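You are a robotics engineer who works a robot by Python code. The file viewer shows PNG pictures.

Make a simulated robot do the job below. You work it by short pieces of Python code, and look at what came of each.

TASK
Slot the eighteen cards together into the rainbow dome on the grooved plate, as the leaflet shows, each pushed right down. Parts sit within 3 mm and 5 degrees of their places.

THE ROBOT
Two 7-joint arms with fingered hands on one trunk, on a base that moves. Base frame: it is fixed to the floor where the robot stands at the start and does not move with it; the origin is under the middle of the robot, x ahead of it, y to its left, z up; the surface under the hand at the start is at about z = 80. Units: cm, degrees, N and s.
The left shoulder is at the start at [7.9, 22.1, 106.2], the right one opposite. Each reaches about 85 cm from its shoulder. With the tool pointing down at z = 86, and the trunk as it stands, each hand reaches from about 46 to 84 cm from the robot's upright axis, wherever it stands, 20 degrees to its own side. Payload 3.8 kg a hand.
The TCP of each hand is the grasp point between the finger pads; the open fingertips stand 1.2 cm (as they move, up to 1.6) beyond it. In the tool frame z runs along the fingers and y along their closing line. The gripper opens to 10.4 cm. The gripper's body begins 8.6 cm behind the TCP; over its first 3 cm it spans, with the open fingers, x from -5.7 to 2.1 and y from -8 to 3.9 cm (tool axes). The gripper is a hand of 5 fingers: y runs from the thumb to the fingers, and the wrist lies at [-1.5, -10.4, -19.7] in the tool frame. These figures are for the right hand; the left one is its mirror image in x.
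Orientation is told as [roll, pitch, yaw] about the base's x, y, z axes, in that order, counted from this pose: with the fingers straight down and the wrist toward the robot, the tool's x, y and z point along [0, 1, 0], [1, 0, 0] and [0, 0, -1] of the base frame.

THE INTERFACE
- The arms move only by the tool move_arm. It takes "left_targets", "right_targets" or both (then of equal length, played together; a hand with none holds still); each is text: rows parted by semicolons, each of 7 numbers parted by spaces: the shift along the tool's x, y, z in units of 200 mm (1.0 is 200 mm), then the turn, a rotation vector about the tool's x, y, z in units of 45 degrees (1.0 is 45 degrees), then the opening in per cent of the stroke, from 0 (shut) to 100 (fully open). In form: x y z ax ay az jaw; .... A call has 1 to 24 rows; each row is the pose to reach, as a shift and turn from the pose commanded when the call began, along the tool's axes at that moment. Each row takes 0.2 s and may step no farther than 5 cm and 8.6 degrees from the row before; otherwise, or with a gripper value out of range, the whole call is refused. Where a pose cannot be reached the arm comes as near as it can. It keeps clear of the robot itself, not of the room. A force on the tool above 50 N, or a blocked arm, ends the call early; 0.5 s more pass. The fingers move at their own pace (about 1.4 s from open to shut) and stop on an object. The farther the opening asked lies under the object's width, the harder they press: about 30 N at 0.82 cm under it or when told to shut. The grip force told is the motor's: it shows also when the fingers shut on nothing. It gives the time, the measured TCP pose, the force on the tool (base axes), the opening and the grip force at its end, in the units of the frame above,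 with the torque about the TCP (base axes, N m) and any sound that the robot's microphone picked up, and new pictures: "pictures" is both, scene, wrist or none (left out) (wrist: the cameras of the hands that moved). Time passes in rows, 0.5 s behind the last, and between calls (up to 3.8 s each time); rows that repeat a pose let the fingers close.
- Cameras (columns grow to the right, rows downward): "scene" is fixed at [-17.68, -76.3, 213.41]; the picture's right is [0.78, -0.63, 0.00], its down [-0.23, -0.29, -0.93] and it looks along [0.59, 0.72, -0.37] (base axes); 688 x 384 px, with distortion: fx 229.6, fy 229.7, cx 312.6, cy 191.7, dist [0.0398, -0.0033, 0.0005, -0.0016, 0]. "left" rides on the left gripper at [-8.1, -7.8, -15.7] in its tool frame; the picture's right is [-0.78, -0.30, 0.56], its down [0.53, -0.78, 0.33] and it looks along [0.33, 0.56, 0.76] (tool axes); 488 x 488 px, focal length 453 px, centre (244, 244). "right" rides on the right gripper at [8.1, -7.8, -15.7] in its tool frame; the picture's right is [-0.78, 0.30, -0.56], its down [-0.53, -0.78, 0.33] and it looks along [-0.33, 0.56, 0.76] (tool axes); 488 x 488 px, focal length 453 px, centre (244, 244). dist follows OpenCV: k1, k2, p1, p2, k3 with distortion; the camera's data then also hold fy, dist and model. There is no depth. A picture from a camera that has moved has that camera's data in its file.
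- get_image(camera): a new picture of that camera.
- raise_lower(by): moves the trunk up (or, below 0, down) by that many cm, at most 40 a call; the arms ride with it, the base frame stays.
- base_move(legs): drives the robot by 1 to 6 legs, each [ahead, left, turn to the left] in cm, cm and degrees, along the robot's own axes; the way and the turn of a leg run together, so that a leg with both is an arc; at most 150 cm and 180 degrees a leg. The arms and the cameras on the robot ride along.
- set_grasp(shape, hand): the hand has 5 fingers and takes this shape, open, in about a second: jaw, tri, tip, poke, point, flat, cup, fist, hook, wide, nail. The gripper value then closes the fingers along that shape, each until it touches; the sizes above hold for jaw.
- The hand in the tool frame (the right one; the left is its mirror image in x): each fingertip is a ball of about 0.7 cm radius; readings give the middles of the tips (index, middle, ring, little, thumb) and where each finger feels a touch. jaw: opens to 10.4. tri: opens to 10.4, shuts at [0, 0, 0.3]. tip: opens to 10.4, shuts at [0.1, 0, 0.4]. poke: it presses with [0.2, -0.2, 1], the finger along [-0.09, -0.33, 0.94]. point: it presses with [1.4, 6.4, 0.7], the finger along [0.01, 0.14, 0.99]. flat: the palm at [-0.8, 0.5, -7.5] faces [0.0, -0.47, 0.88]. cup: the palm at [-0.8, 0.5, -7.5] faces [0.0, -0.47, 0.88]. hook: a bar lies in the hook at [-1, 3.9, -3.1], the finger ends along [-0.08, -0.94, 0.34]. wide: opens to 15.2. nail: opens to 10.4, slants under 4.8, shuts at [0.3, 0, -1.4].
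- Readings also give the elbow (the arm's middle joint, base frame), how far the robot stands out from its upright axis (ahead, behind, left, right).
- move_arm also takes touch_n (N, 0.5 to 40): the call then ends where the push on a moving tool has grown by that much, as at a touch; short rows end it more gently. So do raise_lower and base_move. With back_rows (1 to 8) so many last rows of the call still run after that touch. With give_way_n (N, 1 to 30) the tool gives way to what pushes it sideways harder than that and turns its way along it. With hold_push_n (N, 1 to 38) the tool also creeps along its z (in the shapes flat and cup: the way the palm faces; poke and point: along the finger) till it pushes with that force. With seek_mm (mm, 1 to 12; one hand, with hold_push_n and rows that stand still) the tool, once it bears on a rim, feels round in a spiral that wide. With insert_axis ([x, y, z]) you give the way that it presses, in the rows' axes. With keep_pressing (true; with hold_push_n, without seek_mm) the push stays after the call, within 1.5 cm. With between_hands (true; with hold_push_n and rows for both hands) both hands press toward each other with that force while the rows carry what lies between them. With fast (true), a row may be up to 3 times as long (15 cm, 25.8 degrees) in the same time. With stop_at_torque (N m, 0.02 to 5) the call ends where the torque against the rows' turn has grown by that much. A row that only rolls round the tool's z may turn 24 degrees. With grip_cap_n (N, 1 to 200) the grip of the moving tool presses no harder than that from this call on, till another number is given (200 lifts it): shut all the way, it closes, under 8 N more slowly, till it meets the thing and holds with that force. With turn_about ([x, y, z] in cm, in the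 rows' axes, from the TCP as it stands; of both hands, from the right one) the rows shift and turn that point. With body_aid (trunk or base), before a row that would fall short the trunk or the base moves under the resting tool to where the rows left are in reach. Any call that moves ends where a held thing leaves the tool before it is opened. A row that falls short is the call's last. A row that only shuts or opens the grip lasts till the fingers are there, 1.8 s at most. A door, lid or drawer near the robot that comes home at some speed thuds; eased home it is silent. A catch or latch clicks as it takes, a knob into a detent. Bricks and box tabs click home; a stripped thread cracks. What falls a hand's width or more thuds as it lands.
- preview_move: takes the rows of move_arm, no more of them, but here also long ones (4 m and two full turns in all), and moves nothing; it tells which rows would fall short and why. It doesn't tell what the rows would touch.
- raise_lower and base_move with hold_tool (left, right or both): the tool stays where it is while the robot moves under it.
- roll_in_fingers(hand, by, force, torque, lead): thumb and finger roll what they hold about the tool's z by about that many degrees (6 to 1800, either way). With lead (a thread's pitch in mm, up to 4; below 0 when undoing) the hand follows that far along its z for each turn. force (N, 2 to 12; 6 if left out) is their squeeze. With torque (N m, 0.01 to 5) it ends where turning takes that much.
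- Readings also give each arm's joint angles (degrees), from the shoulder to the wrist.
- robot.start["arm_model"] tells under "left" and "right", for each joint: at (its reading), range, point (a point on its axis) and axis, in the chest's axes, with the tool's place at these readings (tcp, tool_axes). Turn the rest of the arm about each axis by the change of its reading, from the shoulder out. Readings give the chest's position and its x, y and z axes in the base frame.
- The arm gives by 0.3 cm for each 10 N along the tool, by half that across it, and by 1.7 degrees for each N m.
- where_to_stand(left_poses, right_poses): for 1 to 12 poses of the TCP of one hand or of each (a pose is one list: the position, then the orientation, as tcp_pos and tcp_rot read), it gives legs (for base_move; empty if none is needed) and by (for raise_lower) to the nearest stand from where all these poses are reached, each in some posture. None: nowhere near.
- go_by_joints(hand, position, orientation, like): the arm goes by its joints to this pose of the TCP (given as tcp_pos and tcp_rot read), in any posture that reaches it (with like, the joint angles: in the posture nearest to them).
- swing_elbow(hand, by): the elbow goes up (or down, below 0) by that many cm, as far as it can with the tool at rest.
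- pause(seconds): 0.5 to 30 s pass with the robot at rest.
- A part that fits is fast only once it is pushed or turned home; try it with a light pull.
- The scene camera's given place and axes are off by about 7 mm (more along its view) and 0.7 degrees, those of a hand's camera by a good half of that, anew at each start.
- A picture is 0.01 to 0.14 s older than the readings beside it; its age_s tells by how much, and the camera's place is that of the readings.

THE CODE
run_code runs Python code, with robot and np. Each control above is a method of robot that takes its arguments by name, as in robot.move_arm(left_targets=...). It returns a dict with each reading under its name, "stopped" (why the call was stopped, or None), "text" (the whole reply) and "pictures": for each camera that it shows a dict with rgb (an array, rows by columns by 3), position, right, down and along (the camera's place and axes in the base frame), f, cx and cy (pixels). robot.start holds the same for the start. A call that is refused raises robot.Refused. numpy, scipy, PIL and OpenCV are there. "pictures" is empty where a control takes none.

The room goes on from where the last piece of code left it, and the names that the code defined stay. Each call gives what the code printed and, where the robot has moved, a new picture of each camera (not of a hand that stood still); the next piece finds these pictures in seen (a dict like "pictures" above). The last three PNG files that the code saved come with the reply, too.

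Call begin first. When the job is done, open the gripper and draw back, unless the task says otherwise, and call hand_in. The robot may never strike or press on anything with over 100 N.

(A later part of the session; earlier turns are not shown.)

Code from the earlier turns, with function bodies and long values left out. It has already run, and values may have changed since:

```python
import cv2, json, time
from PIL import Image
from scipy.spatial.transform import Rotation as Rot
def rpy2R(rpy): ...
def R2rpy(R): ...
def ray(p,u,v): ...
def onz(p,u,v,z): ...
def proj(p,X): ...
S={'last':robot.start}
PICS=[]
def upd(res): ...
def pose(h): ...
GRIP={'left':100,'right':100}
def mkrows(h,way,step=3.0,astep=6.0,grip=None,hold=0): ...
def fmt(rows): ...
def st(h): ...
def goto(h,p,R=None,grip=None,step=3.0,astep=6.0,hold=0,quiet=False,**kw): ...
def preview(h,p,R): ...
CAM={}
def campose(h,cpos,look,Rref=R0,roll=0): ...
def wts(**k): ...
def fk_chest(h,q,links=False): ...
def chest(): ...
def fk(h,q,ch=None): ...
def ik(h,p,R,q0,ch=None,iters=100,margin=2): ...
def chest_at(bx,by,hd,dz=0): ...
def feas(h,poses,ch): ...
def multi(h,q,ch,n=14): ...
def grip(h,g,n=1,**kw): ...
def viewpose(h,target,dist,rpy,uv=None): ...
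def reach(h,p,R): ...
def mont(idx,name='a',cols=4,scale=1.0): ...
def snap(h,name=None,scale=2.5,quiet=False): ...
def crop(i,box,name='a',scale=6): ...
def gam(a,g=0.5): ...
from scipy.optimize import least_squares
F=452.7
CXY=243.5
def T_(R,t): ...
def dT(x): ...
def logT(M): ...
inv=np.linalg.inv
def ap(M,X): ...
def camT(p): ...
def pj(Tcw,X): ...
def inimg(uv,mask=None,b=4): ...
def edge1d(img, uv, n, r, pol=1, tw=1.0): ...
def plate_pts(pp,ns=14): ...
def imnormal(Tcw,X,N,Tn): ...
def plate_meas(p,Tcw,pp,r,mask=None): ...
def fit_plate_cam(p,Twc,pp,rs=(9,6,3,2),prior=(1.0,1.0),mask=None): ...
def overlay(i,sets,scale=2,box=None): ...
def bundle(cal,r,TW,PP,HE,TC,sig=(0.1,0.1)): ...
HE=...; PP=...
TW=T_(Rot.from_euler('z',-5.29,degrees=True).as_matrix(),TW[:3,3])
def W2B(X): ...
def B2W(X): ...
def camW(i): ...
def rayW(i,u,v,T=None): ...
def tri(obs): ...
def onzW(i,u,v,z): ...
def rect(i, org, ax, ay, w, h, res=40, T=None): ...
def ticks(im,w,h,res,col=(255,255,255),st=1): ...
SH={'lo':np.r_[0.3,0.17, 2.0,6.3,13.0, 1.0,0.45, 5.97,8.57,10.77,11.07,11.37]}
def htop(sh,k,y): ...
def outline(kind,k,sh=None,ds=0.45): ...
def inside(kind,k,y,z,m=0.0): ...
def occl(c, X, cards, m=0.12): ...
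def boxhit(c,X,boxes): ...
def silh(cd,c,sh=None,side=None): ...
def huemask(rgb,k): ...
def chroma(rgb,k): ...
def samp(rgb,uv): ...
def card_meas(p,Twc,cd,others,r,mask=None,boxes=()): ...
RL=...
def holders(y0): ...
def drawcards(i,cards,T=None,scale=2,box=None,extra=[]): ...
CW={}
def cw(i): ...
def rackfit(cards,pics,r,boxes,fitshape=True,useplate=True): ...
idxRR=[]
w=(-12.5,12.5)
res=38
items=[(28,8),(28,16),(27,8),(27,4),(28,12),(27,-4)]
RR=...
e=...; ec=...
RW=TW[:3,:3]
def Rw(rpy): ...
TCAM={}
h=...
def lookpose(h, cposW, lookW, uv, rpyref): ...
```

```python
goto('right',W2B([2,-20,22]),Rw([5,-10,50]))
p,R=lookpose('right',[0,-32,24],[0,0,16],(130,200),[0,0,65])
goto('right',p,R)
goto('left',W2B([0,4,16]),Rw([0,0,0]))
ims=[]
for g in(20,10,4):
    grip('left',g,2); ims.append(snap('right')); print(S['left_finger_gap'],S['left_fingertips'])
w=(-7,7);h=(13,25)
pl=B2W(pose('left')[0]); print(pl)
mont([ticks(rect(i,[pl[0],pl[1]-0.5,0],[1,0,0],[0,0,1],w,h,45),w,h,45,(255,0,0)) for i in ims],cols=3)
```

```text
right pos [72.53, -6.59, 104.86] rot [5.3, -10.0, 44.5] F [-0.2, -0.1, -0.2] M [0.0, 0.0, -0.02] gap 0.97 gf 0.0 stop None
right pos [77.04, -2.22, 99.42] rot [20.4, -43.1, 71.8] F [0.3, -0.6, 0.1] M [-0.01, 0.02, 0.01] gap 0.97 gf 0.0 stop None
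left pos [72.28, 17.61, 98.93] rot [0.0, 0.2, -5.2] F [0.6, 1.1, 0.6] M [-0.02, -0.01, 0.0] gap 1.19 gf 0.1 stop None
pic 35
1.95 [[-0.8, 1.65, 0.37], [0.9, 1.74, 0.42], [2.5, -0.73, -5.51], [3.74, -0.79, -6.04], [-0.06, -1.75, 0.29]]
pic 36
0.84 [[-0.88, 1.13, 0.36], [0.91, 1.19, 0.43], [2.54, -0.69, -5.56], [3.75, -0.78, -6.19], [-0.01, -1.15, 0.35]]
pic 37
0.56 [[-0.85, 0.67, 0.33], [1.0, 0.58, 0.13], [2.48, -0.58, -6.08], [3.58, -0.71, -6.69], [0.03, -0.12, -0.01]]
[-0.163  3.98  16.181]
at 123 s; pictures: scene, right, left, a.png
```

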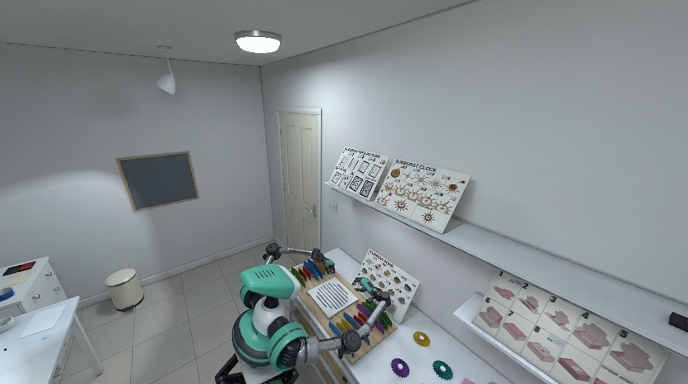

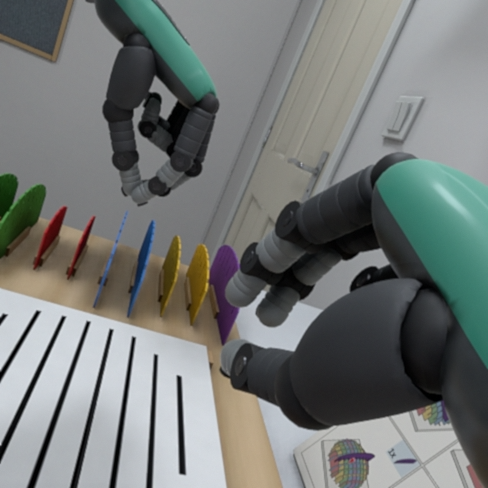

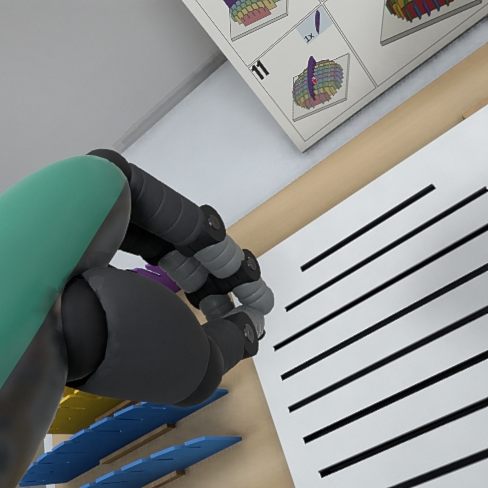

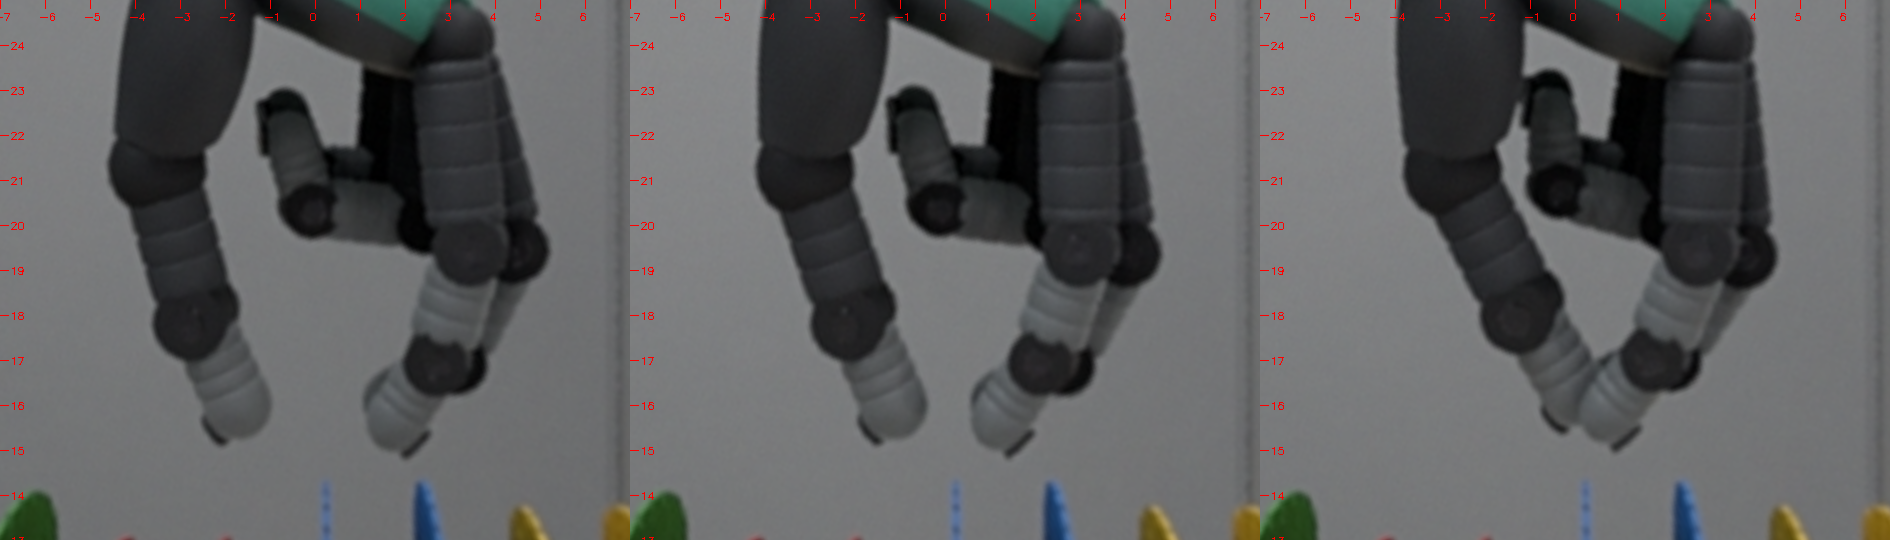

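```python
ims=[]
for shp,g in(('jaw',10),('tip',10),('nail',10),('poke',None),('tri',8)):
    upd(robot.set_grasp(shape=shp,hand='left')); GRIP['left']=100
    if g is not None: grip('left',g,3)
    ims.append(snap('right')); print(shp,S['left_finger_gap'],S['left_fingertips'])
w=(-6,6);h=(13,25)
mont([ticks(rect(i,[pl[0],pl[1]+0.5,0],[1,0,0],[0,0,1],w,h,50),w,h,50,(255,0,0)) for i in ims],cols=3)
```

```text
pic 38
jaw 0.97 [[-0.61, 1.18, 0.42], [1.13, 1.21, 0.37], [2.67, 1.34, -0.09], [4.26, 1.46, -1.16], [0.06, -1.24, 0.27]]
pic 39
tip 0.89 [[-0.1, 1.09, 0.4], [0.88, -0.41, -4.63], [2.48, -0.65, -5.46], [3.71, -0.81, -6.24], [-0.01, -1.3, 0.21]]
pic 40
nail 0.94 [[-0.39, 1.19, -1.44], [0.89, -0.31, -4.67], [2.48, -0.65, -5.46], [3.6, -0.79, -6.21], [-0.37, -1.33, -1.46]]
pic 41
poke 0.0 [[-0.2, 0.45, 0.39], [0.83, -0.51, -4.31], [2.54, -0.69, -5.04], [3.64, -0.88, -5.56], [-1.15, 0.01, -3.82]]
pic 42
tri 0.94 [[-0.85, 1.11, 0.36], [0.94, 1.13, 0.4], [2.48, -0.67, -5.54], [3.7, -0.83, -6.19], [0.03, -1.14, 0.36]]
at 138 s; pictures: scene, left, a.png
```

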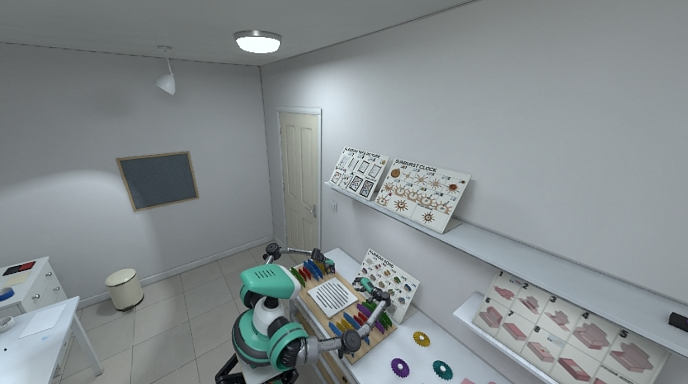

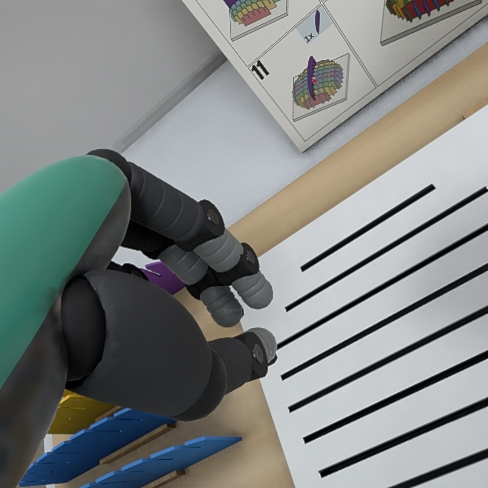

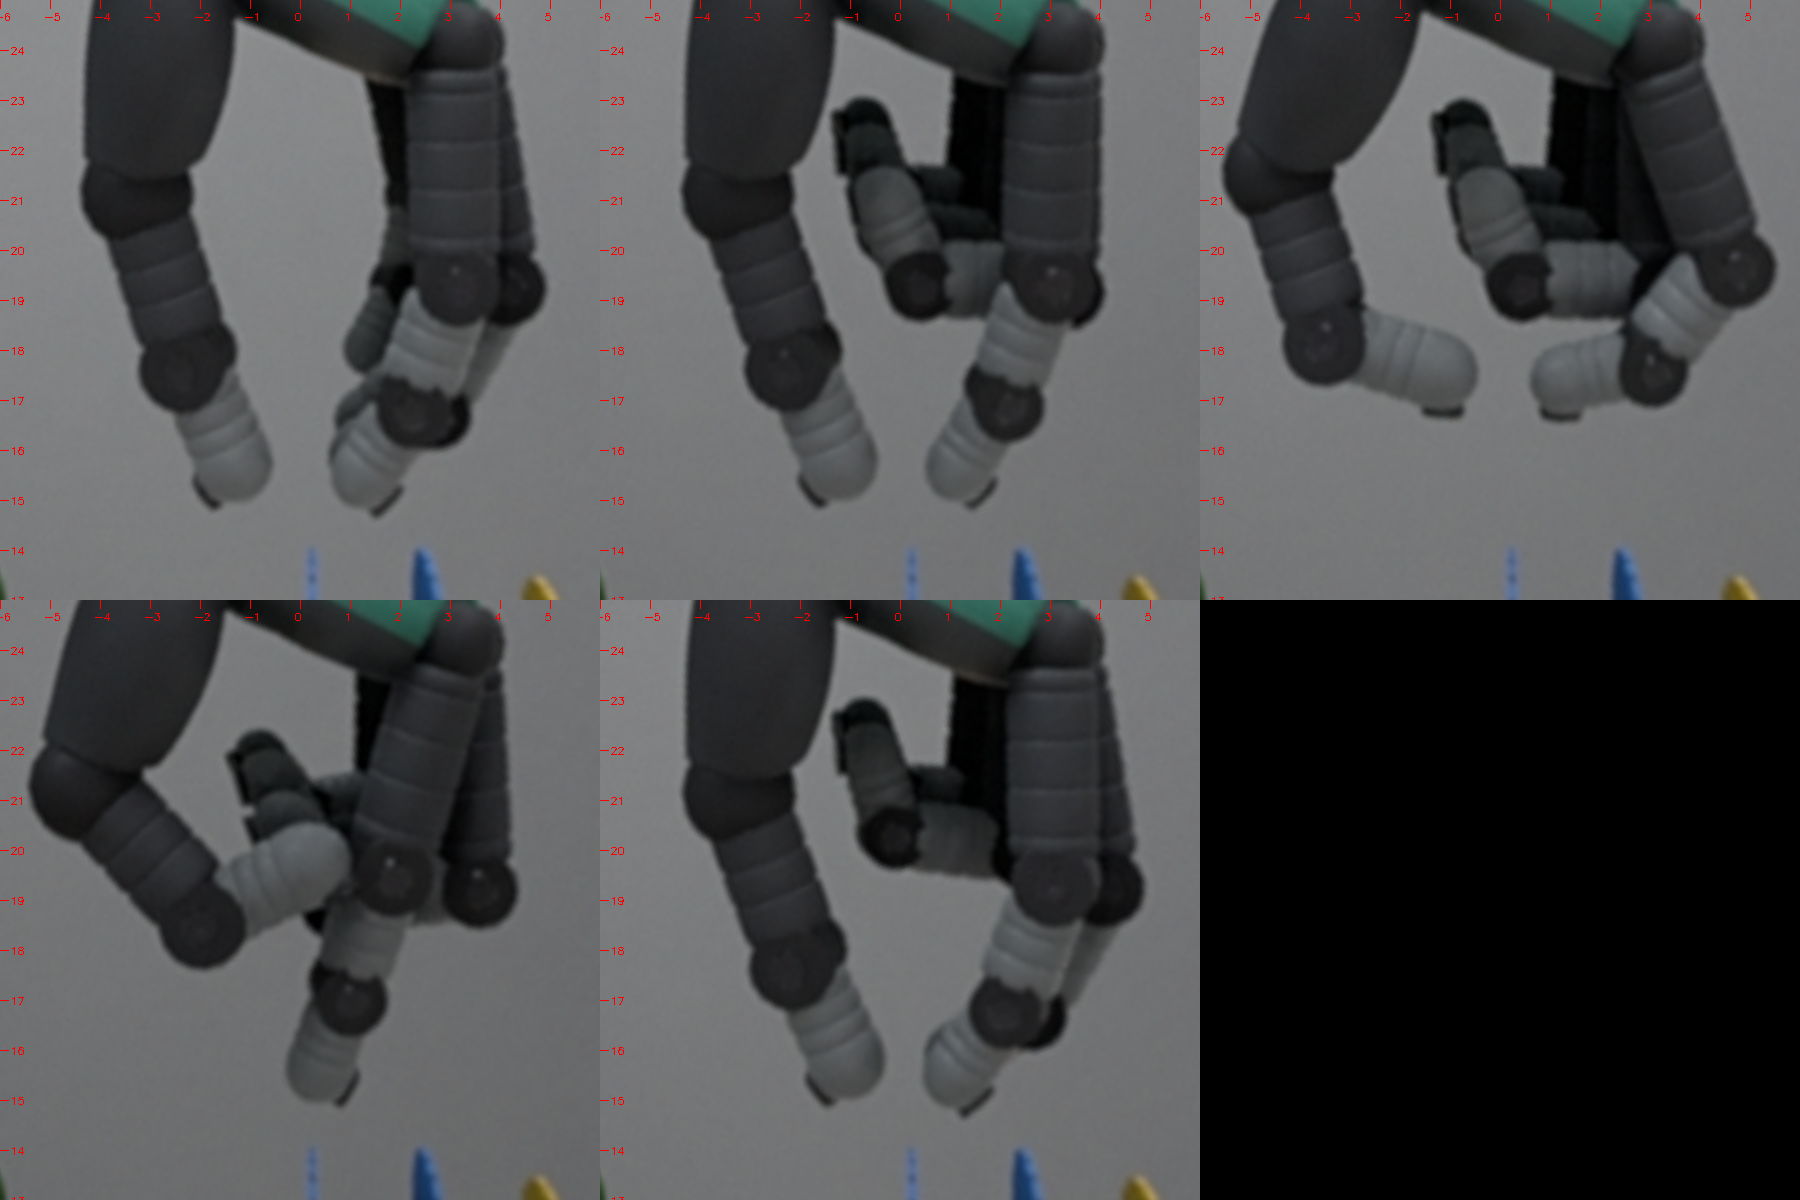

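```python
XP=plate_pts(PP)[0]
STATIC=RL+RR
BOX=holders(27.97)+holders(-27.97)
def near(Twc,cards):
    out=[]
    for cd in cards:
        X=ap(cd['T'],[[0,y,z] for y in(-10,-5,0,5,10) for z in(0,6)]); Y=ap(inv(Twc),X)
        if ((Y[:,2]>3)&inimg(pj(inv(Twc),X),None,-20)).any(): out.append(cd)
    return out
def solve(pics,free=(),static=None,rs=(4,2.5,2),sigc=(0.08,0.08),sigf=(1.0,4.0),masks={},verbose=True):
    # camera poses of pics and the poses of the cards in free, all in the plate frame
    static=[c for c in (STATIC if static is None else static) if not any(c is f for f in free)]
    C0=[camW(i) for i in pics]; F0=[cd['T'].copy() for cd in free]; nP=len(pics)
    x=np.r_[np.concatenate([logT(inv(C0[a])@cw(i)) for a,i in enumerate(pics)]),np.zeros(6*len(free))]
    for r in rs:
        Cs=[C0[a]@dT(x[6*a:6*a+6]) for a in range(nP)]; SM=[]; FM=[]
        for a,i in enumerate(pics):
            p=PICS[i]; mk=masks.get(i); vis=near(Cs[a],static)+list(free); c=Cs[a][:3,3]; rr=min(r,4)
            ok,m,n=plate_meas(p,inv(Cs[a]),PP,rr,mk); ok&=~occl(c,XP,vis,0.3); Xs,ms,ns=[XP[ok]],[m[ok]],[n[ok]]
            for cd in vis:
                j=[q for q,f_ in enumerate(free) if f_ is cd]
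                ok,m,n,side,K=card_meas(p,Cs[a],cd,[o for o in vis if o is not cd],r if j else rr,mk,BOX+[((-13,-13,-2),(13,13,0.06))])
                Xc=silh(cd,c,side=side)[0]
                if j: FM.append((a,j[0],Xc[ok],m[ok],n[ok],K[ok]))
                else: Xs.append(ap(cd['T'],Xc[ok])); ms.append(m[ok]); ns.append(n[ok])
            SM.append((np.vstack(Xs),np.vstack(ms),np.vstack(ns)))
        def f(x,parts=False):
            Ci=[inv(C0[a]@dT(x[6*a:6*a+6])) for a in range(nP)]; Fs=[F0[j]@dT(x[6*(nP+j):6*(nP+j)+6]) for j in range(len(free))]
            o1=[((pj(Ci[a],X)-m)*n).sum(1)/.3 for a,(X,m,n) in enumerate(SM)]
            o2=[((pj(Ci[a]@Fs[j],X)-m)*n).sum(1)/.3 for a,j,X,m,n,K in FM]
            if parts: return o1,o2
            return np.concatenate(o1+o2+[(x[:6*nP].reshape(-1,6)/np.repeat(sigc,3)*2).ravel(),(x[6*nP:].reshape(-1,6)/np.repeat(sigf,3)*2).ravel()])
        s=least_squares(f,x,loss='soft_l1',f_scale=max(1.2,r/2),max_nfev=25); x=s.x
        for j,cd in enumerate(free): cd['T']=F0[j]@dT(x[6*(nP+j):6*(nP+j)+6])
    for a,i in enumerate(pics): CW[i]=C0[a]@dT(x[6*a:6*a+6])
    o1,o2=f(x,True); cov=np.linalg.inv(s.jac.T@s.jac); sd=np.sqrt(np.diag(cov))
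    S['FM']=FM; S['sd']=sd
    if verbose:
        print(' cams',[(i,len(o),round(float(np.sqrt(np.mean(o**2))*.3),2) if len(o) else None) for i,o in zip(pics,o1)],'cards',[(pics[a],free[j]['name'],len(o),round(float(np.sqrt(np.mean(o**2))*.3),2)) for (a,j,*_),o in zip(FM,o2) if len(o)])
    return sd
def toolW(i): return cw(i)@inv(TCAM[PICS[i]['hand']])
def toolR(h): p,R=pose(h); return inv(TW)@T_(R,p)      # from readings
def desc(T): return np.r_[T[:3,3],R2rpy(T[:3,:3])]
def cdesc(T): return np.r_[T[:3,3],Rot.from_matrix(T[:3,:3]).as_euler('xyz',degrees=True)]
def TT(p,rpy): return T_(rpy2R(rpy),p)
def rel(h,Tnow,way,step=2.5,astep=6,hold=2,grip=None,quiet=False,**kw):
    if isinstance(way,np.ndarray): way=[way]
    g=GRIP[h] if grip is None else grip; GRIP[h]=g; rows=[]; A=np.eye(4)
    for Tt in way:
        B=inv(Tnow)@Tt; rv=Rot.from_matrix(A[:3,:3].T@B[:3,:3]).as_rotvec()
        n=int(max(1,np.ceil(np.linalg.norm(B[:3,3]-A[:3,3])/step-1e-6),np.ceil(np.degrees(np.linalg.norm(rv))/astep)))
        for i in range(1,n+1):
            Ri=A[:3,:3]@Rot.from_rotvec(rv*i/n).as_matrix(); pi=A[:3,3]+(B[:3,3]-A[:3,3])*i/n
            rows.append(list(pi/20)+list(Rot.from_matrix(Ri).as_rotvec(degrees=True)/45)+[g])
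        A=B
    rows+=[rows[-1]]*hold
    assert len(rows)<=24,len(rows)
    res=upd(robot.move_arm(**{h+'_targets':fmt(rows)},**kw))
    if res['stopped']: print('STOPPED',res['stopped'])
    return res
def force(h):
    f=S['last'].get(h+'_mean force',S[h+'_contact_force']); return RW.T@np.array(f), RW.T@np.array(S[h+'_moment'])
def see(h,**k):
    i=snap(h,quiet=True); solve([i],**k); return toolW(i)
# observer pose for the right hand, and the left above red card at x=-8
goto('right',W2B([2,-22,22]),Rw([5,-10,50]))
cd=RL[2]; top=cd['T'][2,3]+htop(SH['lo'],0,0)
Tg=TT([cd['T'][0,3],cd['T'][1,3],top+5],[0,0,0])
goto('left',W2B([-6,26,17]),Rw([0,0,0]))
goto('left',W2B(Tg[:3,3]),Rw([0,0,0]),hold=2)
for it in range(4):
    t0=time.time(); Tn=see('left'); print(desc(Tn)-desc(Tg),desc(toolR('left'))-desc(Tg),time.time()-t0)
    if it<3: rel('left',Tn,Tg)
```

```text
right pos [72.23, -8.65, 104.9] rot [4.9, -10.2, 44.7] F [-1.1, 0.1, 0.5] M [0.0, 0.02, 0.0] gap 0.97 gf 0.1 stop None
left pos [68.66, 40.0, 99.54] rot [-0.1, 0.2, -5.3] F [0.0, 1.1, 0.7] M [0.02, 0.0, -0.01] gap 1.0 gf 0.1 stop None
left pos [66.71, 42.2, 92.61] rot [-0.2, -0.2, -5.4] F [0.0, -0.3, 0.4] M [0.0, 0.0, 0.01] gap 1.0 gf 0.0 stop None
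 cams [(43, 444, 0.77)] cards []
[-0.242 -0.035 -0.048 -0.281 -0.23  -0.038] [-0.183 -0.012 -0.06  -0.2   -0.2   -0.11 ] 1.1920866966247559
 cams [(44, 217, 1.32)] cards []
[ 0.048  0.178  0.06   0.036  0.338 -0.015] [ 0.183  0.052 -0.04  -0.     0.3   -0.01 ] 1.2444329261779785
 cams [(45, 323, 0.95)] cards []
[ 0.236 -0.094 -0.119  0.131 -0.448 -0.043] [ 0.155 -0.081 -0.07   0.2   -0.5   -0.01 ] 1.3976435661315918
 cams [(46, 334, 0.75)] cards []
[-0.055  0.031  0.049  0.044  0.206  0.083] [-0.237  0.033  0.    -0.1    0.2   -0.01 ] 1.4628098011016846
at 146 s; pictures: scene, right, left
```

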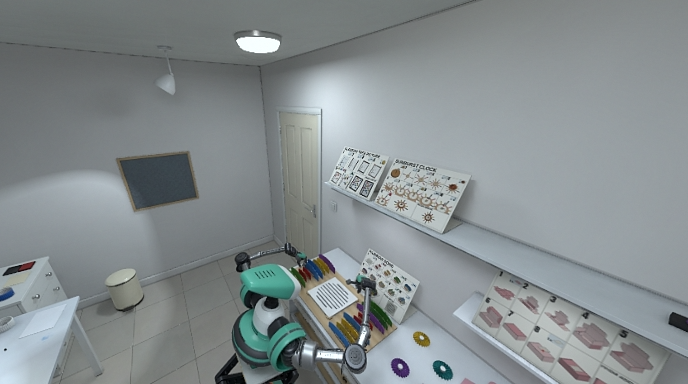

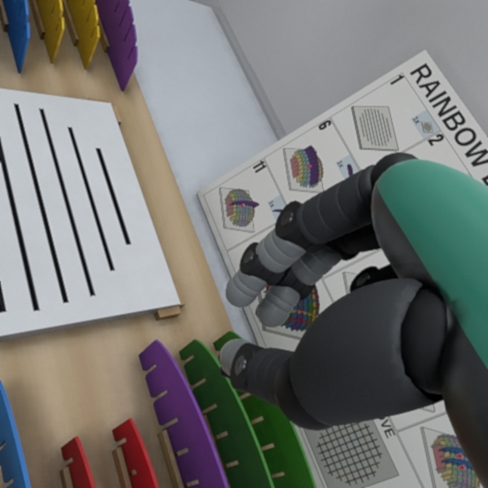

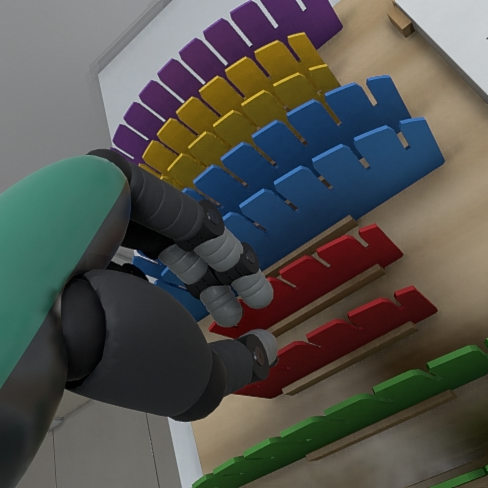

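```python
for i in(43,44,45,46):
    print(logT(inv(camW(i))@cw(i))); solve([i],rs=(4,4,2.5,2),sigc=(0.2,0.2)); print(logT(inv(camW(i))@cw(i)),S['sd'])
mont([drawcards(i,STATIC,cw(i),2,extra=[(pj(inv(cw(i)),XP),(255,0,0))]) for i in(44,46)],cols=2)
```

```text
[-0.  0.  0.  0. -0. -0.]
 cams [(43, 444, 0.77)] cards []
[-0. -0.  0. -0. -0. -0.] [0.026 0.024 0.016 0.044 0.05  0.031]
[ 0. -0. -0.  0. -0. -0.]
 cams [(44, 217, 1.32)] cards []
[ 0. -0. -0.  0.  0. -0.] [0.048 0.038 0.021 0.062 0.069 0.054]
[-0.  0.  0. -0. -0.  0.]
 cams [(45, 323, 0.95)] cards []
[-0.  0.  0. -0. -0. -0.] [0.032 0.024 0.025 0.047 0.057 0.037]
[ 0.  0.  0. -0. -0. -0.]
 cams [(46, 334, 0.75)] cards []
[-0.  0.  0. -0. -0.  0.] [0.035 0.038 0.021 0.065 0.052 0.043]
at 146 s; pictures: a.png
```

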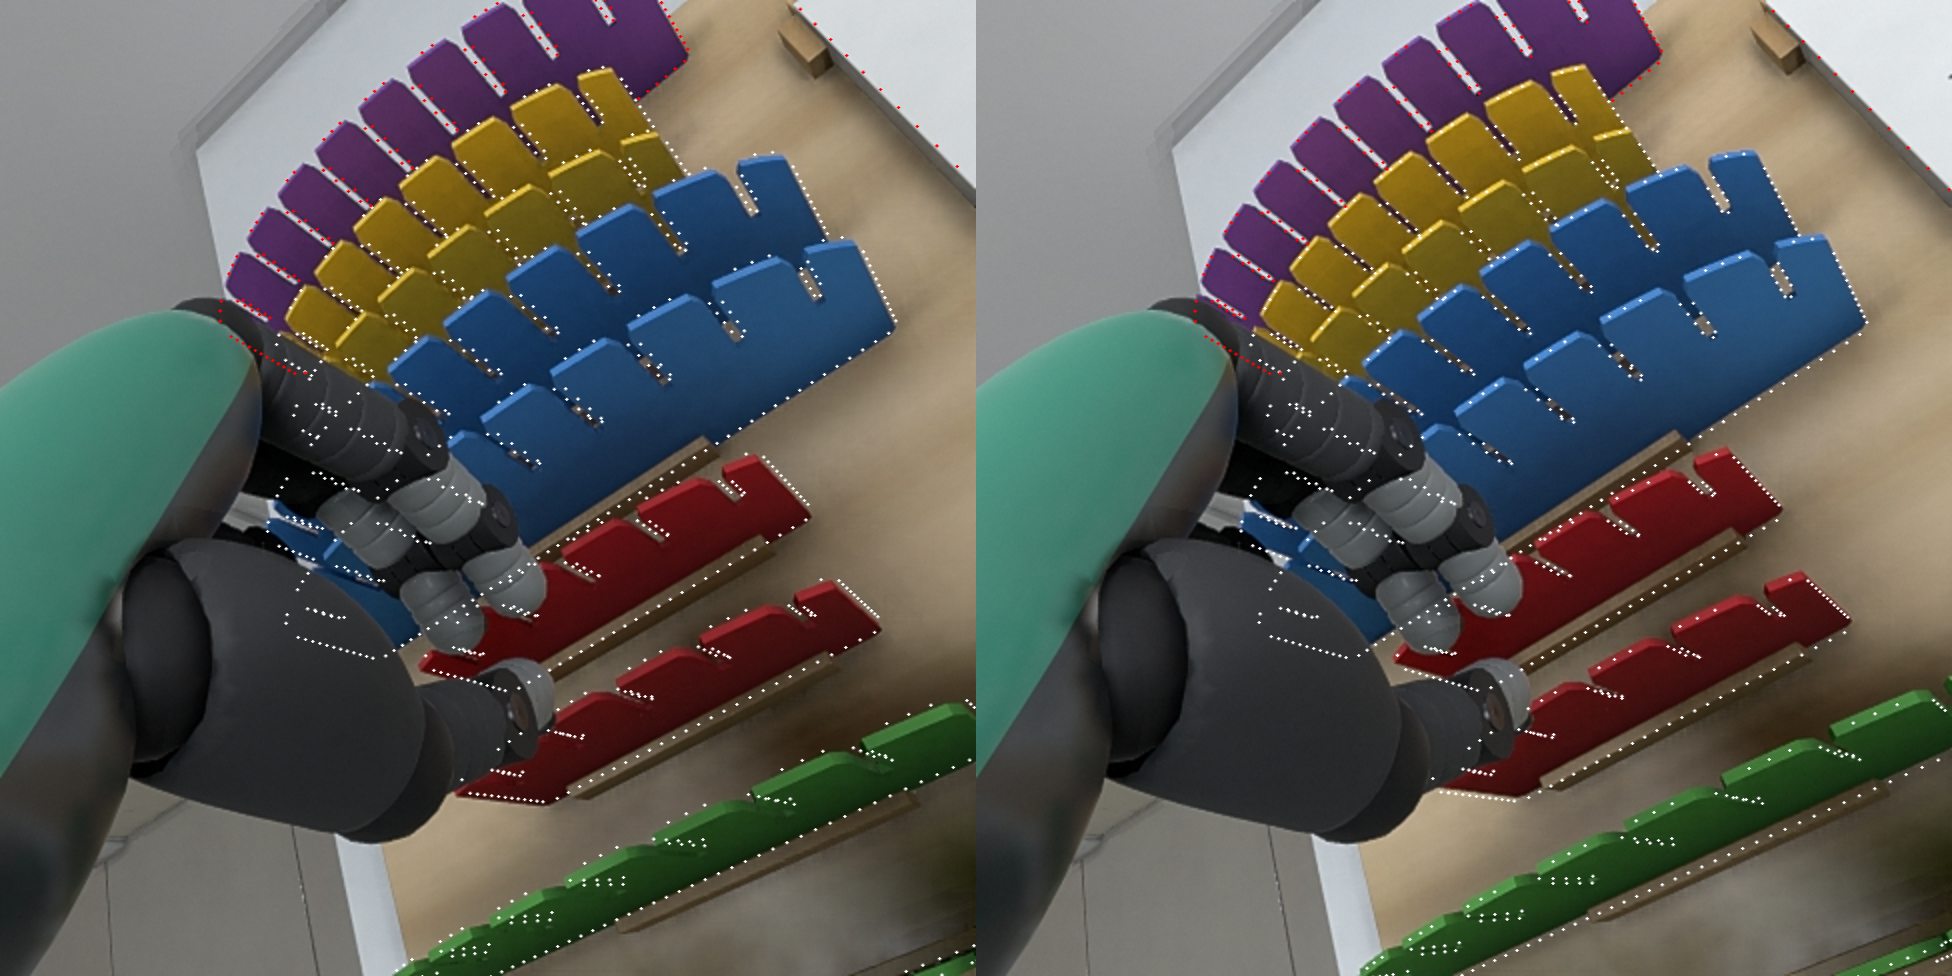

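```python
class GN: pass
def least_squares(f,x,loss=None,f_scale=1.0,max_nfev=25,nprior=0):
    x=np.array(x,float)
    for it in range(max_nfev):
        r=f(x)
        if it%3==0: J=np.stack([(f(x+1e-4*np.eye(len(x))[k])-r)/1e-4 for k in range(len(x))],1)
        w=1/(1+(r/(1.5*f_scale))**2) if it>=2 else 1/np.sqrt(1+(r/f_scale)**2)
        if nprior: w[-nprior:]=1
        Jw=J*w[:,None]; d=-np.linalg.solve(J.T@Jw+1e-9*np.eye(len(x)),Jw.T@r); x=x+d
        if np.abs(d).max()<5e-4 and it>=2: break
    s=GN(); s.x=x; s.fun=f(x); s.jac=J*np.sqrt(w)[:,None]; return s
def solve(pics,free=(),static=None,rs=(4,3,2,2),sigc=(0.08,0.08),sigf=(1.0,4.0),masks={},verbose=True):
    static=[c for c in (STATIC if static is None else static) if not any(c is f for f in free)]
    C0=[camW(i) for i in pics]; F0=[cd['T'].copy() for cd in free]; nP=len(pics)
    x=np.r_[np.concatenate([logT(inv(C0[a])@cw(i)) for a,i in enumerate(pics)]),np.zeros(6*len(free))]
    for r in rs:
        Cs=[C0[a]@dT(x[6*a:6*a+6]) for a in range(nP)]; SM=[]; FM=[]
        for a,i in enumerate(pics):
            p=PICS[i]; mk=masks.get(i); vis=near(Cs[a],static)+list(free); c=Cs[a][:3,3]; rr=min(r,4)
            ok,m,n=plate_meas(p,inv(Cs[a]),PP,rr,mk); ok&=~occl(c,XP,vis,0.3); Xs,ms,ns=[XP[ok]],[m[ok]],[n[ok]]
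            for cd in vis:
                j=[q for q,f_ in enumerate(free) if f_ is cd]
                ok,m,n,side,K=card_meas(p,Cs[a],cd,[o for o in vis if o is not cd],r if j else rr,mk,BOX+[((-13,-13,-2),(13,13,0.06))])
                if r>2.5: ok&=K<3
                Xc=silh(cd,c,side=side)[0]
                if j: FM.append((a,j[0],Xc[ok],m[ok],n[ok],K[ok]))
                else: Xs.append(ap(cd['T'],Xc[ok])); ms.append(m[ok]); ns.append(n[ok])
            SM.append((np.vstack(Xs),np.vstack(ms),np.vstack(ns)))
        def f(x,parts=False):
            Ci=[inv(C0[a]@dT(x[6*a:6*a+6])) for a in range(nP)]; Fs=[F0[j]@dT(x[6*(nP+j):6*(nP+j)+6]) for j in range(len(free))]
            o1=[((pj(Ci[a],X)-m)*n).sum(1)/.3 for a,(X,m,n) in enumerate(SM)]
            o2=[((pj(Ci[a]@Fs[j],X)-m)*n).sum(1)/.3 for a,j,X,m,n,K in FM]
            if parts: return o1,o2
            return np.concatenate(o1+o2+[(x[:6*nP].reshape(-1,6)/np.repeat(sigc,3)*1.5).ravel(),(x[6*nP:].reshape(-1,6)/np.repeat(sigf,3)*1.5).ravel()])
        s=least_squares(f,x,f_scale=1.0 if r<=2 else r/2,max_nfev=15,nprior=len(x)); x=s.x
        for j,cd in enumerate(free): cd['T']=F0[j]@dT(x[6*(nP+j):6*(nP+j)+6])
    for a,i in enumerate(pics): CW[i]=C0[a]@dT(x[6*a:6*a+6])
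    o1,o2=f(x,True); cov=np.linalg.inv(s.jac.T@s.jac); sd=np.sqrt(np.diag(cov))
    S['FM']=FM; S['sd']=sd
    if verbose:
        print(' cams',[(i,len(o),round(float(np.sqrt(np.mean(o**2))*.3),2) if len(o) else None) for i,o in zip(pics,o1)],'cards',[(pics[a],free[j]['name'],len(o),round(float(np.sqrt(np.mean(o**2))*.3),2)) for (a,j,*_),o in zip(FM,o2) if len(o)])
    return sd
for i in(43,44,45,46):
    solve([i]); p=PICS[i]; print(logT(inv(camW(i))@cw(i)),S['sd']); print('   vis',desc(toolW(i))-desc(Tg),'read',desc(inv(TW)@T_(p['tcp'][1],p['tcp'][0]))-desc(Tg),p['q'])
```

```text
cams [(43, 443, 0.2)] cards []
[ 0.021 -0.031  0.057 -0.002 -0.139  0.004] [0.011 0.009 0.006 0.017 0.02  0.014]
   vis [-0.179 -0.011 -0.067 -0.17  -0.301  0.007] read [-0.183 -0.012 -0.06  -0.2   -0.2   -0.11 ] [111.3, 92.7, -85.2, 120.9, 77.7, -67.4, 30.6]
 cams [(44, 436, 0.2)] cards []
[ 0.149 -0.096  0.049  0.044 -0.128 -0.036] [0.011 0.009 0.006 0.017 0.021 0.014]
   vis [ 0.131  0.053 -0.004  0.103  0.223  0.03 ] read [ 0.183  0.052 -0.04  -0.     0.3   -0.01 ] [111.3, 91.7, -85.0, 119.9, 77.8, -68.1, 30.4]
 cams [(45, 436, 0.19)] cards []
[ 0.018  0.073 -0.118 -0.019 -0.132 -0.056] [0.011 0.009 0.006 0.017 0.021 0.014]
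   vis [ 0.114 -0.074 -0.043  0.207 -0.524  0.054] read [ 0.155 -0.081 -0.07   0.2   -0.5   -0.01 ] [111.1, 92.1, -85.1, 120.7, 77.1, -67.4, 31.0]
 cams [(46, 436, 0.21)] cards []
[ 0.04   0.096 -0.056 -0.004 -0.028  0.078] [0.011 0.009 0.006 0.017 0.021 0.014]
   vis [-0.169  0.044  0.045  0.11   0.22   0.035] read [-0.237  0.033  0.    -0.1    0.2   -0.01 ] [111.2, 92.2, -84.8, 120.5, 78.0, -68.3, 30.4]
at 146 s; pictures: none, as the robot has not moved
```

```python
def step(h,d,hold=2,**kw):
    Tn=toolR(h); Tt=T_(Rot.from_rotvec(d[3:],degrees=True).as_matrix()@Tn[:3,:3],Tn[:3,3]+np.array(d[:3])); return rel(h,Tn,Tt,hold=hold,**kw)
prev=desc(toolW(46))
for d,hold in [([0,0,0,0,0,0],2),([0,0,0,0,0,0],10),([.05,0,0,0,0,0],2),([.05,0,0,0,0,0],2),([-.05,0,0,0,0,0],2),([0,.05,0,0,0,0],2),([0,-.05,0,0,0,0],2),([0,0,-.3,0,0,0],2),([0,0,-.3,0,0,0],2),([0,0,-.3,0,0,0],2),([0,0,.9,0,0,0],2),([0,0,0,0,-.2,0],2),([0,0,0,0,0,0],10),([0,0,0,0,0,.2],2),([0,0,0,0,0,-.2],2)]:
    step('left',d,hold); Tn=see('left',verbose=False); print(d,hold,desc(Tn)-prev,'|',desc(Tn)-desc(Tg)); prev=desc(Tn)
```

```text
[0, 0, 0, 0, 0, 0] 2 [ 0.016 -0.011  0.004 -0.008 -0.014  0.004] | [-0.153  0.033  0.049  0.102  0.206  0.039]
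[0, 0, 0, 0, 0, 0] 10 [-0.002  0.002 -0.003 -0.003 -0.002  0.003] | [-0.155  0.035  0.046  0.099  0.204  0.042]
[0.05, 0, 0, 0, 0, 0] 2 [ 0.    -0.001  0.001  0.001  0.001 -0.001] | [-0.155  0.034  0.047  0.1    0.206  0.041]
[0.05, 0, 0, 0, 0, 0] 2 [ 0.11  -0.042  0.057 -0.048  0.002 -0.001] | [-0.045 -0.008  0.104  0.052  0.208  0.04 ]
[-0.05, 0, 0, 0, 0, 0] 2 [-0.03  -0.085 -0.038  0.032  0.003  0.002] | [-0.075 -0.093  0.066  0.084  0.21   0.042]
[0, 0.05, 0, 0, 0, 0] 2 [-0.002  0.007  0.003 -0.007  0.003  0.001] | [-0.077 -0.086  0.068  0.077  0.213  0.043]
[0, -0.05, 0, 0, 0, 0] 2 [ 0.021 -0.001  0.051  0.008  0.007 -0.007] | [-0.056 -0.087  0.12   0.085  0.22   0.036]
[0, 0, -0.3, 0, 0, 0] 2 [ 0.039  0.001 -0.326 -0.003 -0.007 -0.002] | [-0.017 -0.086 -0.207  0.082  0.214  0.034]
[0, 0, -0.3, 0, 0, 0] 2 [ 0.016  0.048 -0.313  0.012 -0.024  0.006] | [-0.002 -0.038 -0.52   0.094  0.19   0.04 ]
[0, 0, -0.3, 0, 0, 0] 2 [ 0.032  0.006 -0.254 -0.026  0.041 -0.007] | [ 0.031 -0.032 -0.774  0.069  0.23   0.034]
[0, 0, 0.9, 0, 0, 0] 2 [-0.098 -0.013  0.923  0.036 -0.008 -0.006] | [-0.067 -0.045  0.149  0.105  0.223  0.028]
[0, 0, 0, 0, -0.2, 0] 2 [ 0.026  0.027 -0.034 -0.02  -0.016  0.024] | [-0.041 -0.018  0.115  0.085  0.207  0.052]
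[0, 0, 0, 0, 0, 0] 10 [-0.001 -0.012 -0.001  0.001  0.001 -0.007] | [-0.042 -0.03   0.114  0.086  0.208  0.045]
[0, 0, 0, 0, 0, 0.2] 2 [ 0.026  0.014 -0.036 -0.024  0.026  0.52 ] | [-0.016 -0.017  0.078  0.062  0.234  0.565]
[0, 0, 0, 0, 0, -0.2] 2 [-0.001 -0.007 -0.003  0.008 -0.002 -0.029] | [-0.017 -0.024  0.075  0.07   0.232  0.536]
at 160 s; pictures: scene
```

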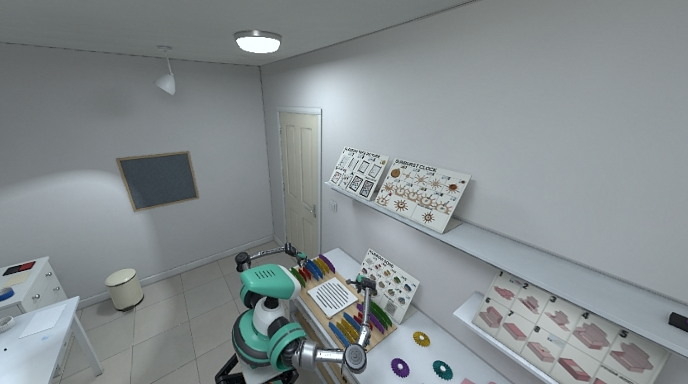

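```python
def report(h):
    f,m=force(h); print('  F',f.round(2),'M',m.round(2),'gap',S[h+'_finger_gap'],'gf',S[h+'_grasp_force'],'tips',[S[h+'_fingertips'][k] for k in(0,1,4)],{k:v for k,v in S['last'].items() if 'touch' in k or 'sound' in k or 'heard' in k})
Tn=see('left'); Tg=TT([cd['T'][0,3],cd['T'][1,3],top+1.5],[0,0,0])
rel('left',Tn,Tg,step=1.0,touch_n=4); Tn=see('left'); print(desc(Tn)-desc(Tg)); report('left')
Tg=TT([cd['T'][0,3],cd['T'][1,3],top-0.7],[0,0,0])
T2=Tn.copy(); T2[:3,3]=Tg[:3,3]
rel('left',Tn,T2,step=0.5,touch_n=3); Tn=see('left'); print(desc(Tn)-desc(Tg)); report('left')
crop(len(PICS)-1,(150,150,488,450),'a',3)
```

```text
cams [(62, 429, 0.2)] cards []
 cams [(63, 375, 0.22)] cards []
[-0.049  0.004 -0.023  0.057 -0.331 -0.302]
  F [ 0.3  -0.13 -0.1 ] M [ 0.01  0.02 -0.02] gap 1.0 gf 0.1 tips [[-0.85, 1.11, 0.36], [0.85, 1.22, 0.39], [0.03, -1.18, 0.27]] {}
 cams [(64, 323, 0.23)] cards []
[ 0.063 -0.108 -0.102  0.029 -0.327 -0.325]
  F [-0.21 -0.1  -0.01] M [-0.    0.03 -0.02] gap 1.0 gf 0.1 tips [[-0.85, 1.11, 0.36], [0.85, 1.22, 0.39], [0.03, -1.18, 0.27]] {}
at 164 s; pictures: scene, left, a.png
```

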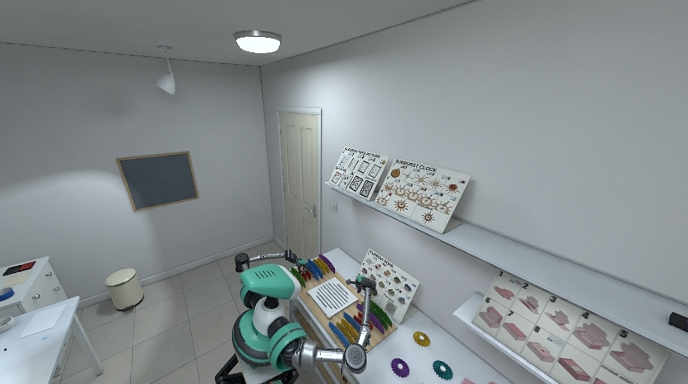

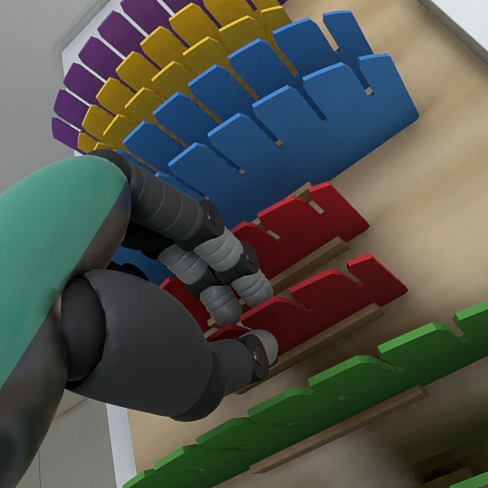

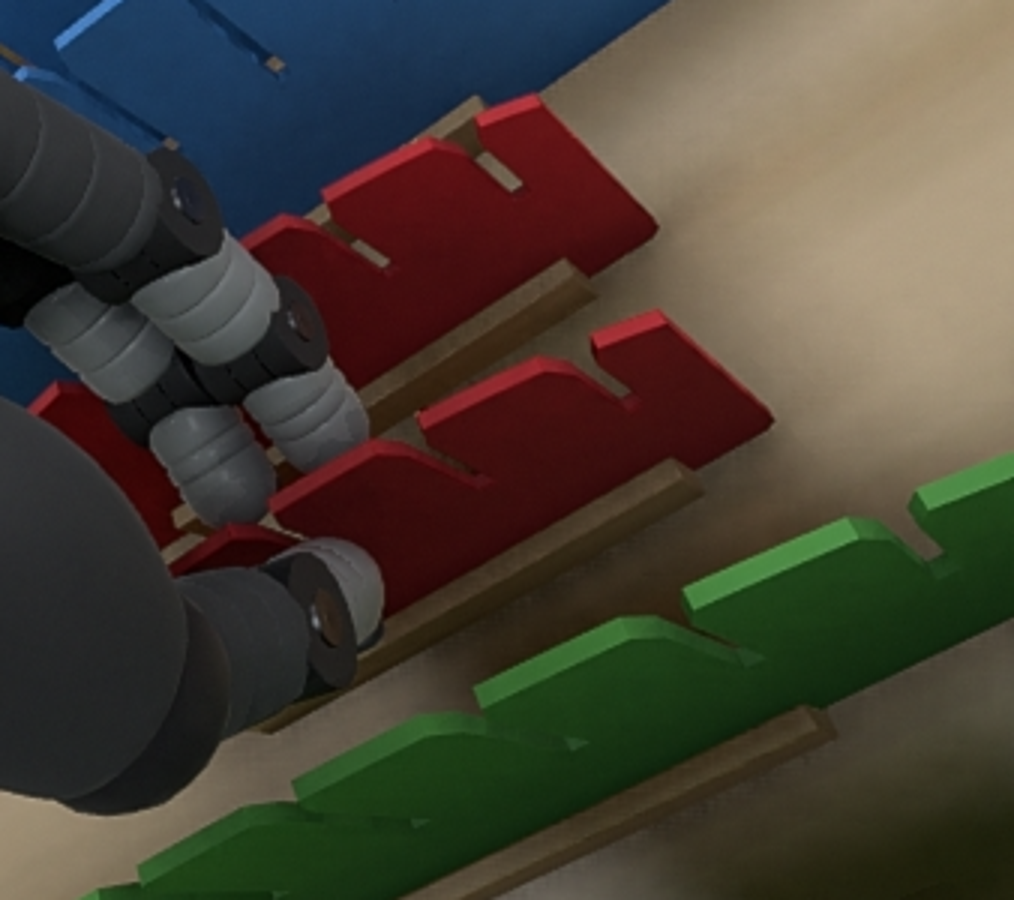

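```python
grip('left',0,3,grip_cap_n=7); report('left'); print(S['last']['text'])
T_rack=cd['T'].copy()
i=snap('left'); sd=solve([i],[cd],rs=(6,4,2.5,2,2)); print(cdesc(cd['T']),sd[-6:]); print('tool',desc(toolW(i)))
Image.fromarray(drawcards(i,STATIC,cw(i),3,(150,150,488,450))).save('a.png')
```

```text
F [ 0.08 -0.16  0.31] M [ 0.01 -0.03 -0.06] gap 0.0 gf 6.6 tips [[-0.78, 0.56, 0.28], [0.93, 0.59, 0.35], [0.01, -0.7, 0.33]] {'left_touch': [[-0.8, 0.04, 0.27], [0.89, 0.08, 0.46], None, None, [0.04, -0.07, 0.3]]}
time_s: 165.1
left_tcp_pos: [66.9, 41.97, 86.8]
left_tcp_rot: [0.0, -0.3, -5.6]
left_contact_force: [0.0, 0.1, 1.0]
left_mean force: [0.06, -0.17, 0.31]
left_moment: [0.01, -0.03, -0.06]
left_finger_gap: 0.0
left_grasp_force: 6.6
left_shape: tri
left_fingertips: [[-0.78, 0.56, 0.28], [0.93, 0.59, 0.35], [2.57, -0.59, -6.1], [3.57, -0.82, -6.7], [0.01, -0.7, 0.33]]
left_touch: [[-0.8, 0.04, 0.27], [0.89, 0.08, 0.46], -, -, [0.04, -0.07, 0.3]]
left_joint angles: [104.2, 93.4, -88.4, 121.9, 71.4, -58.8, 33.2]
left_elbow: [27.75, 60.53, 105.73]
right_tcp_pos: [72.13, -8.6, 104.78]
right_tcp_rot: [5.0, -10.0, 44.9]
right_contact_force: [-0.1, 0.0, 0.7]
right_mean force: [0.14, 0.25, 0.0]
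right_moment: [0.02, 0.0, 0.01]
right_finger_gap: 0.97
right_grasp_force: 0.1
right_shape: tri
right_fingertips: [[0.86, 1.3, 0.42], [-0.94, 1.29, 0.39], [-2.52, -0.67, -5.49], [-3.71, -0.81, -6.23], [0.03, -1.43, 0.29]]
right_joint angles: [110.1, 50.4, -70.6, 89.3, 105.5, -68.0, -8.1]
right_elbow: [38.68, -35.46, 108.73]
left joints allow a turn about the tool's z of: [190.0, -140.0]
trunk travel left (down, up): [-14.6, 31.0]
robot x, y, heading: [13.78, 9.82, -5.0]
stands out: [65.7, 36.5, 57.9, 50.2]
chest position: [18.09, 9.45, 106.71]
chest axes: [[0.9647, -0.086, -0.2491], [0.0888, 0.9961, -0.0001], [0.2481, -0.0221, 0.9685]]
pic 65
 cams [(65, 294, 0.23)] cards [(65, 'L2', 32, 0.13)]
[-7.988 27.994 -1.396 -0.112  0.502  0.712] [0.024 0.01  0.074 0.184 0.234 0.345]
tool [-7.883 27.883  4.129  0.06  -0.332 -0.34 ]
at 165 s; pictures: scene, left, a.png
```

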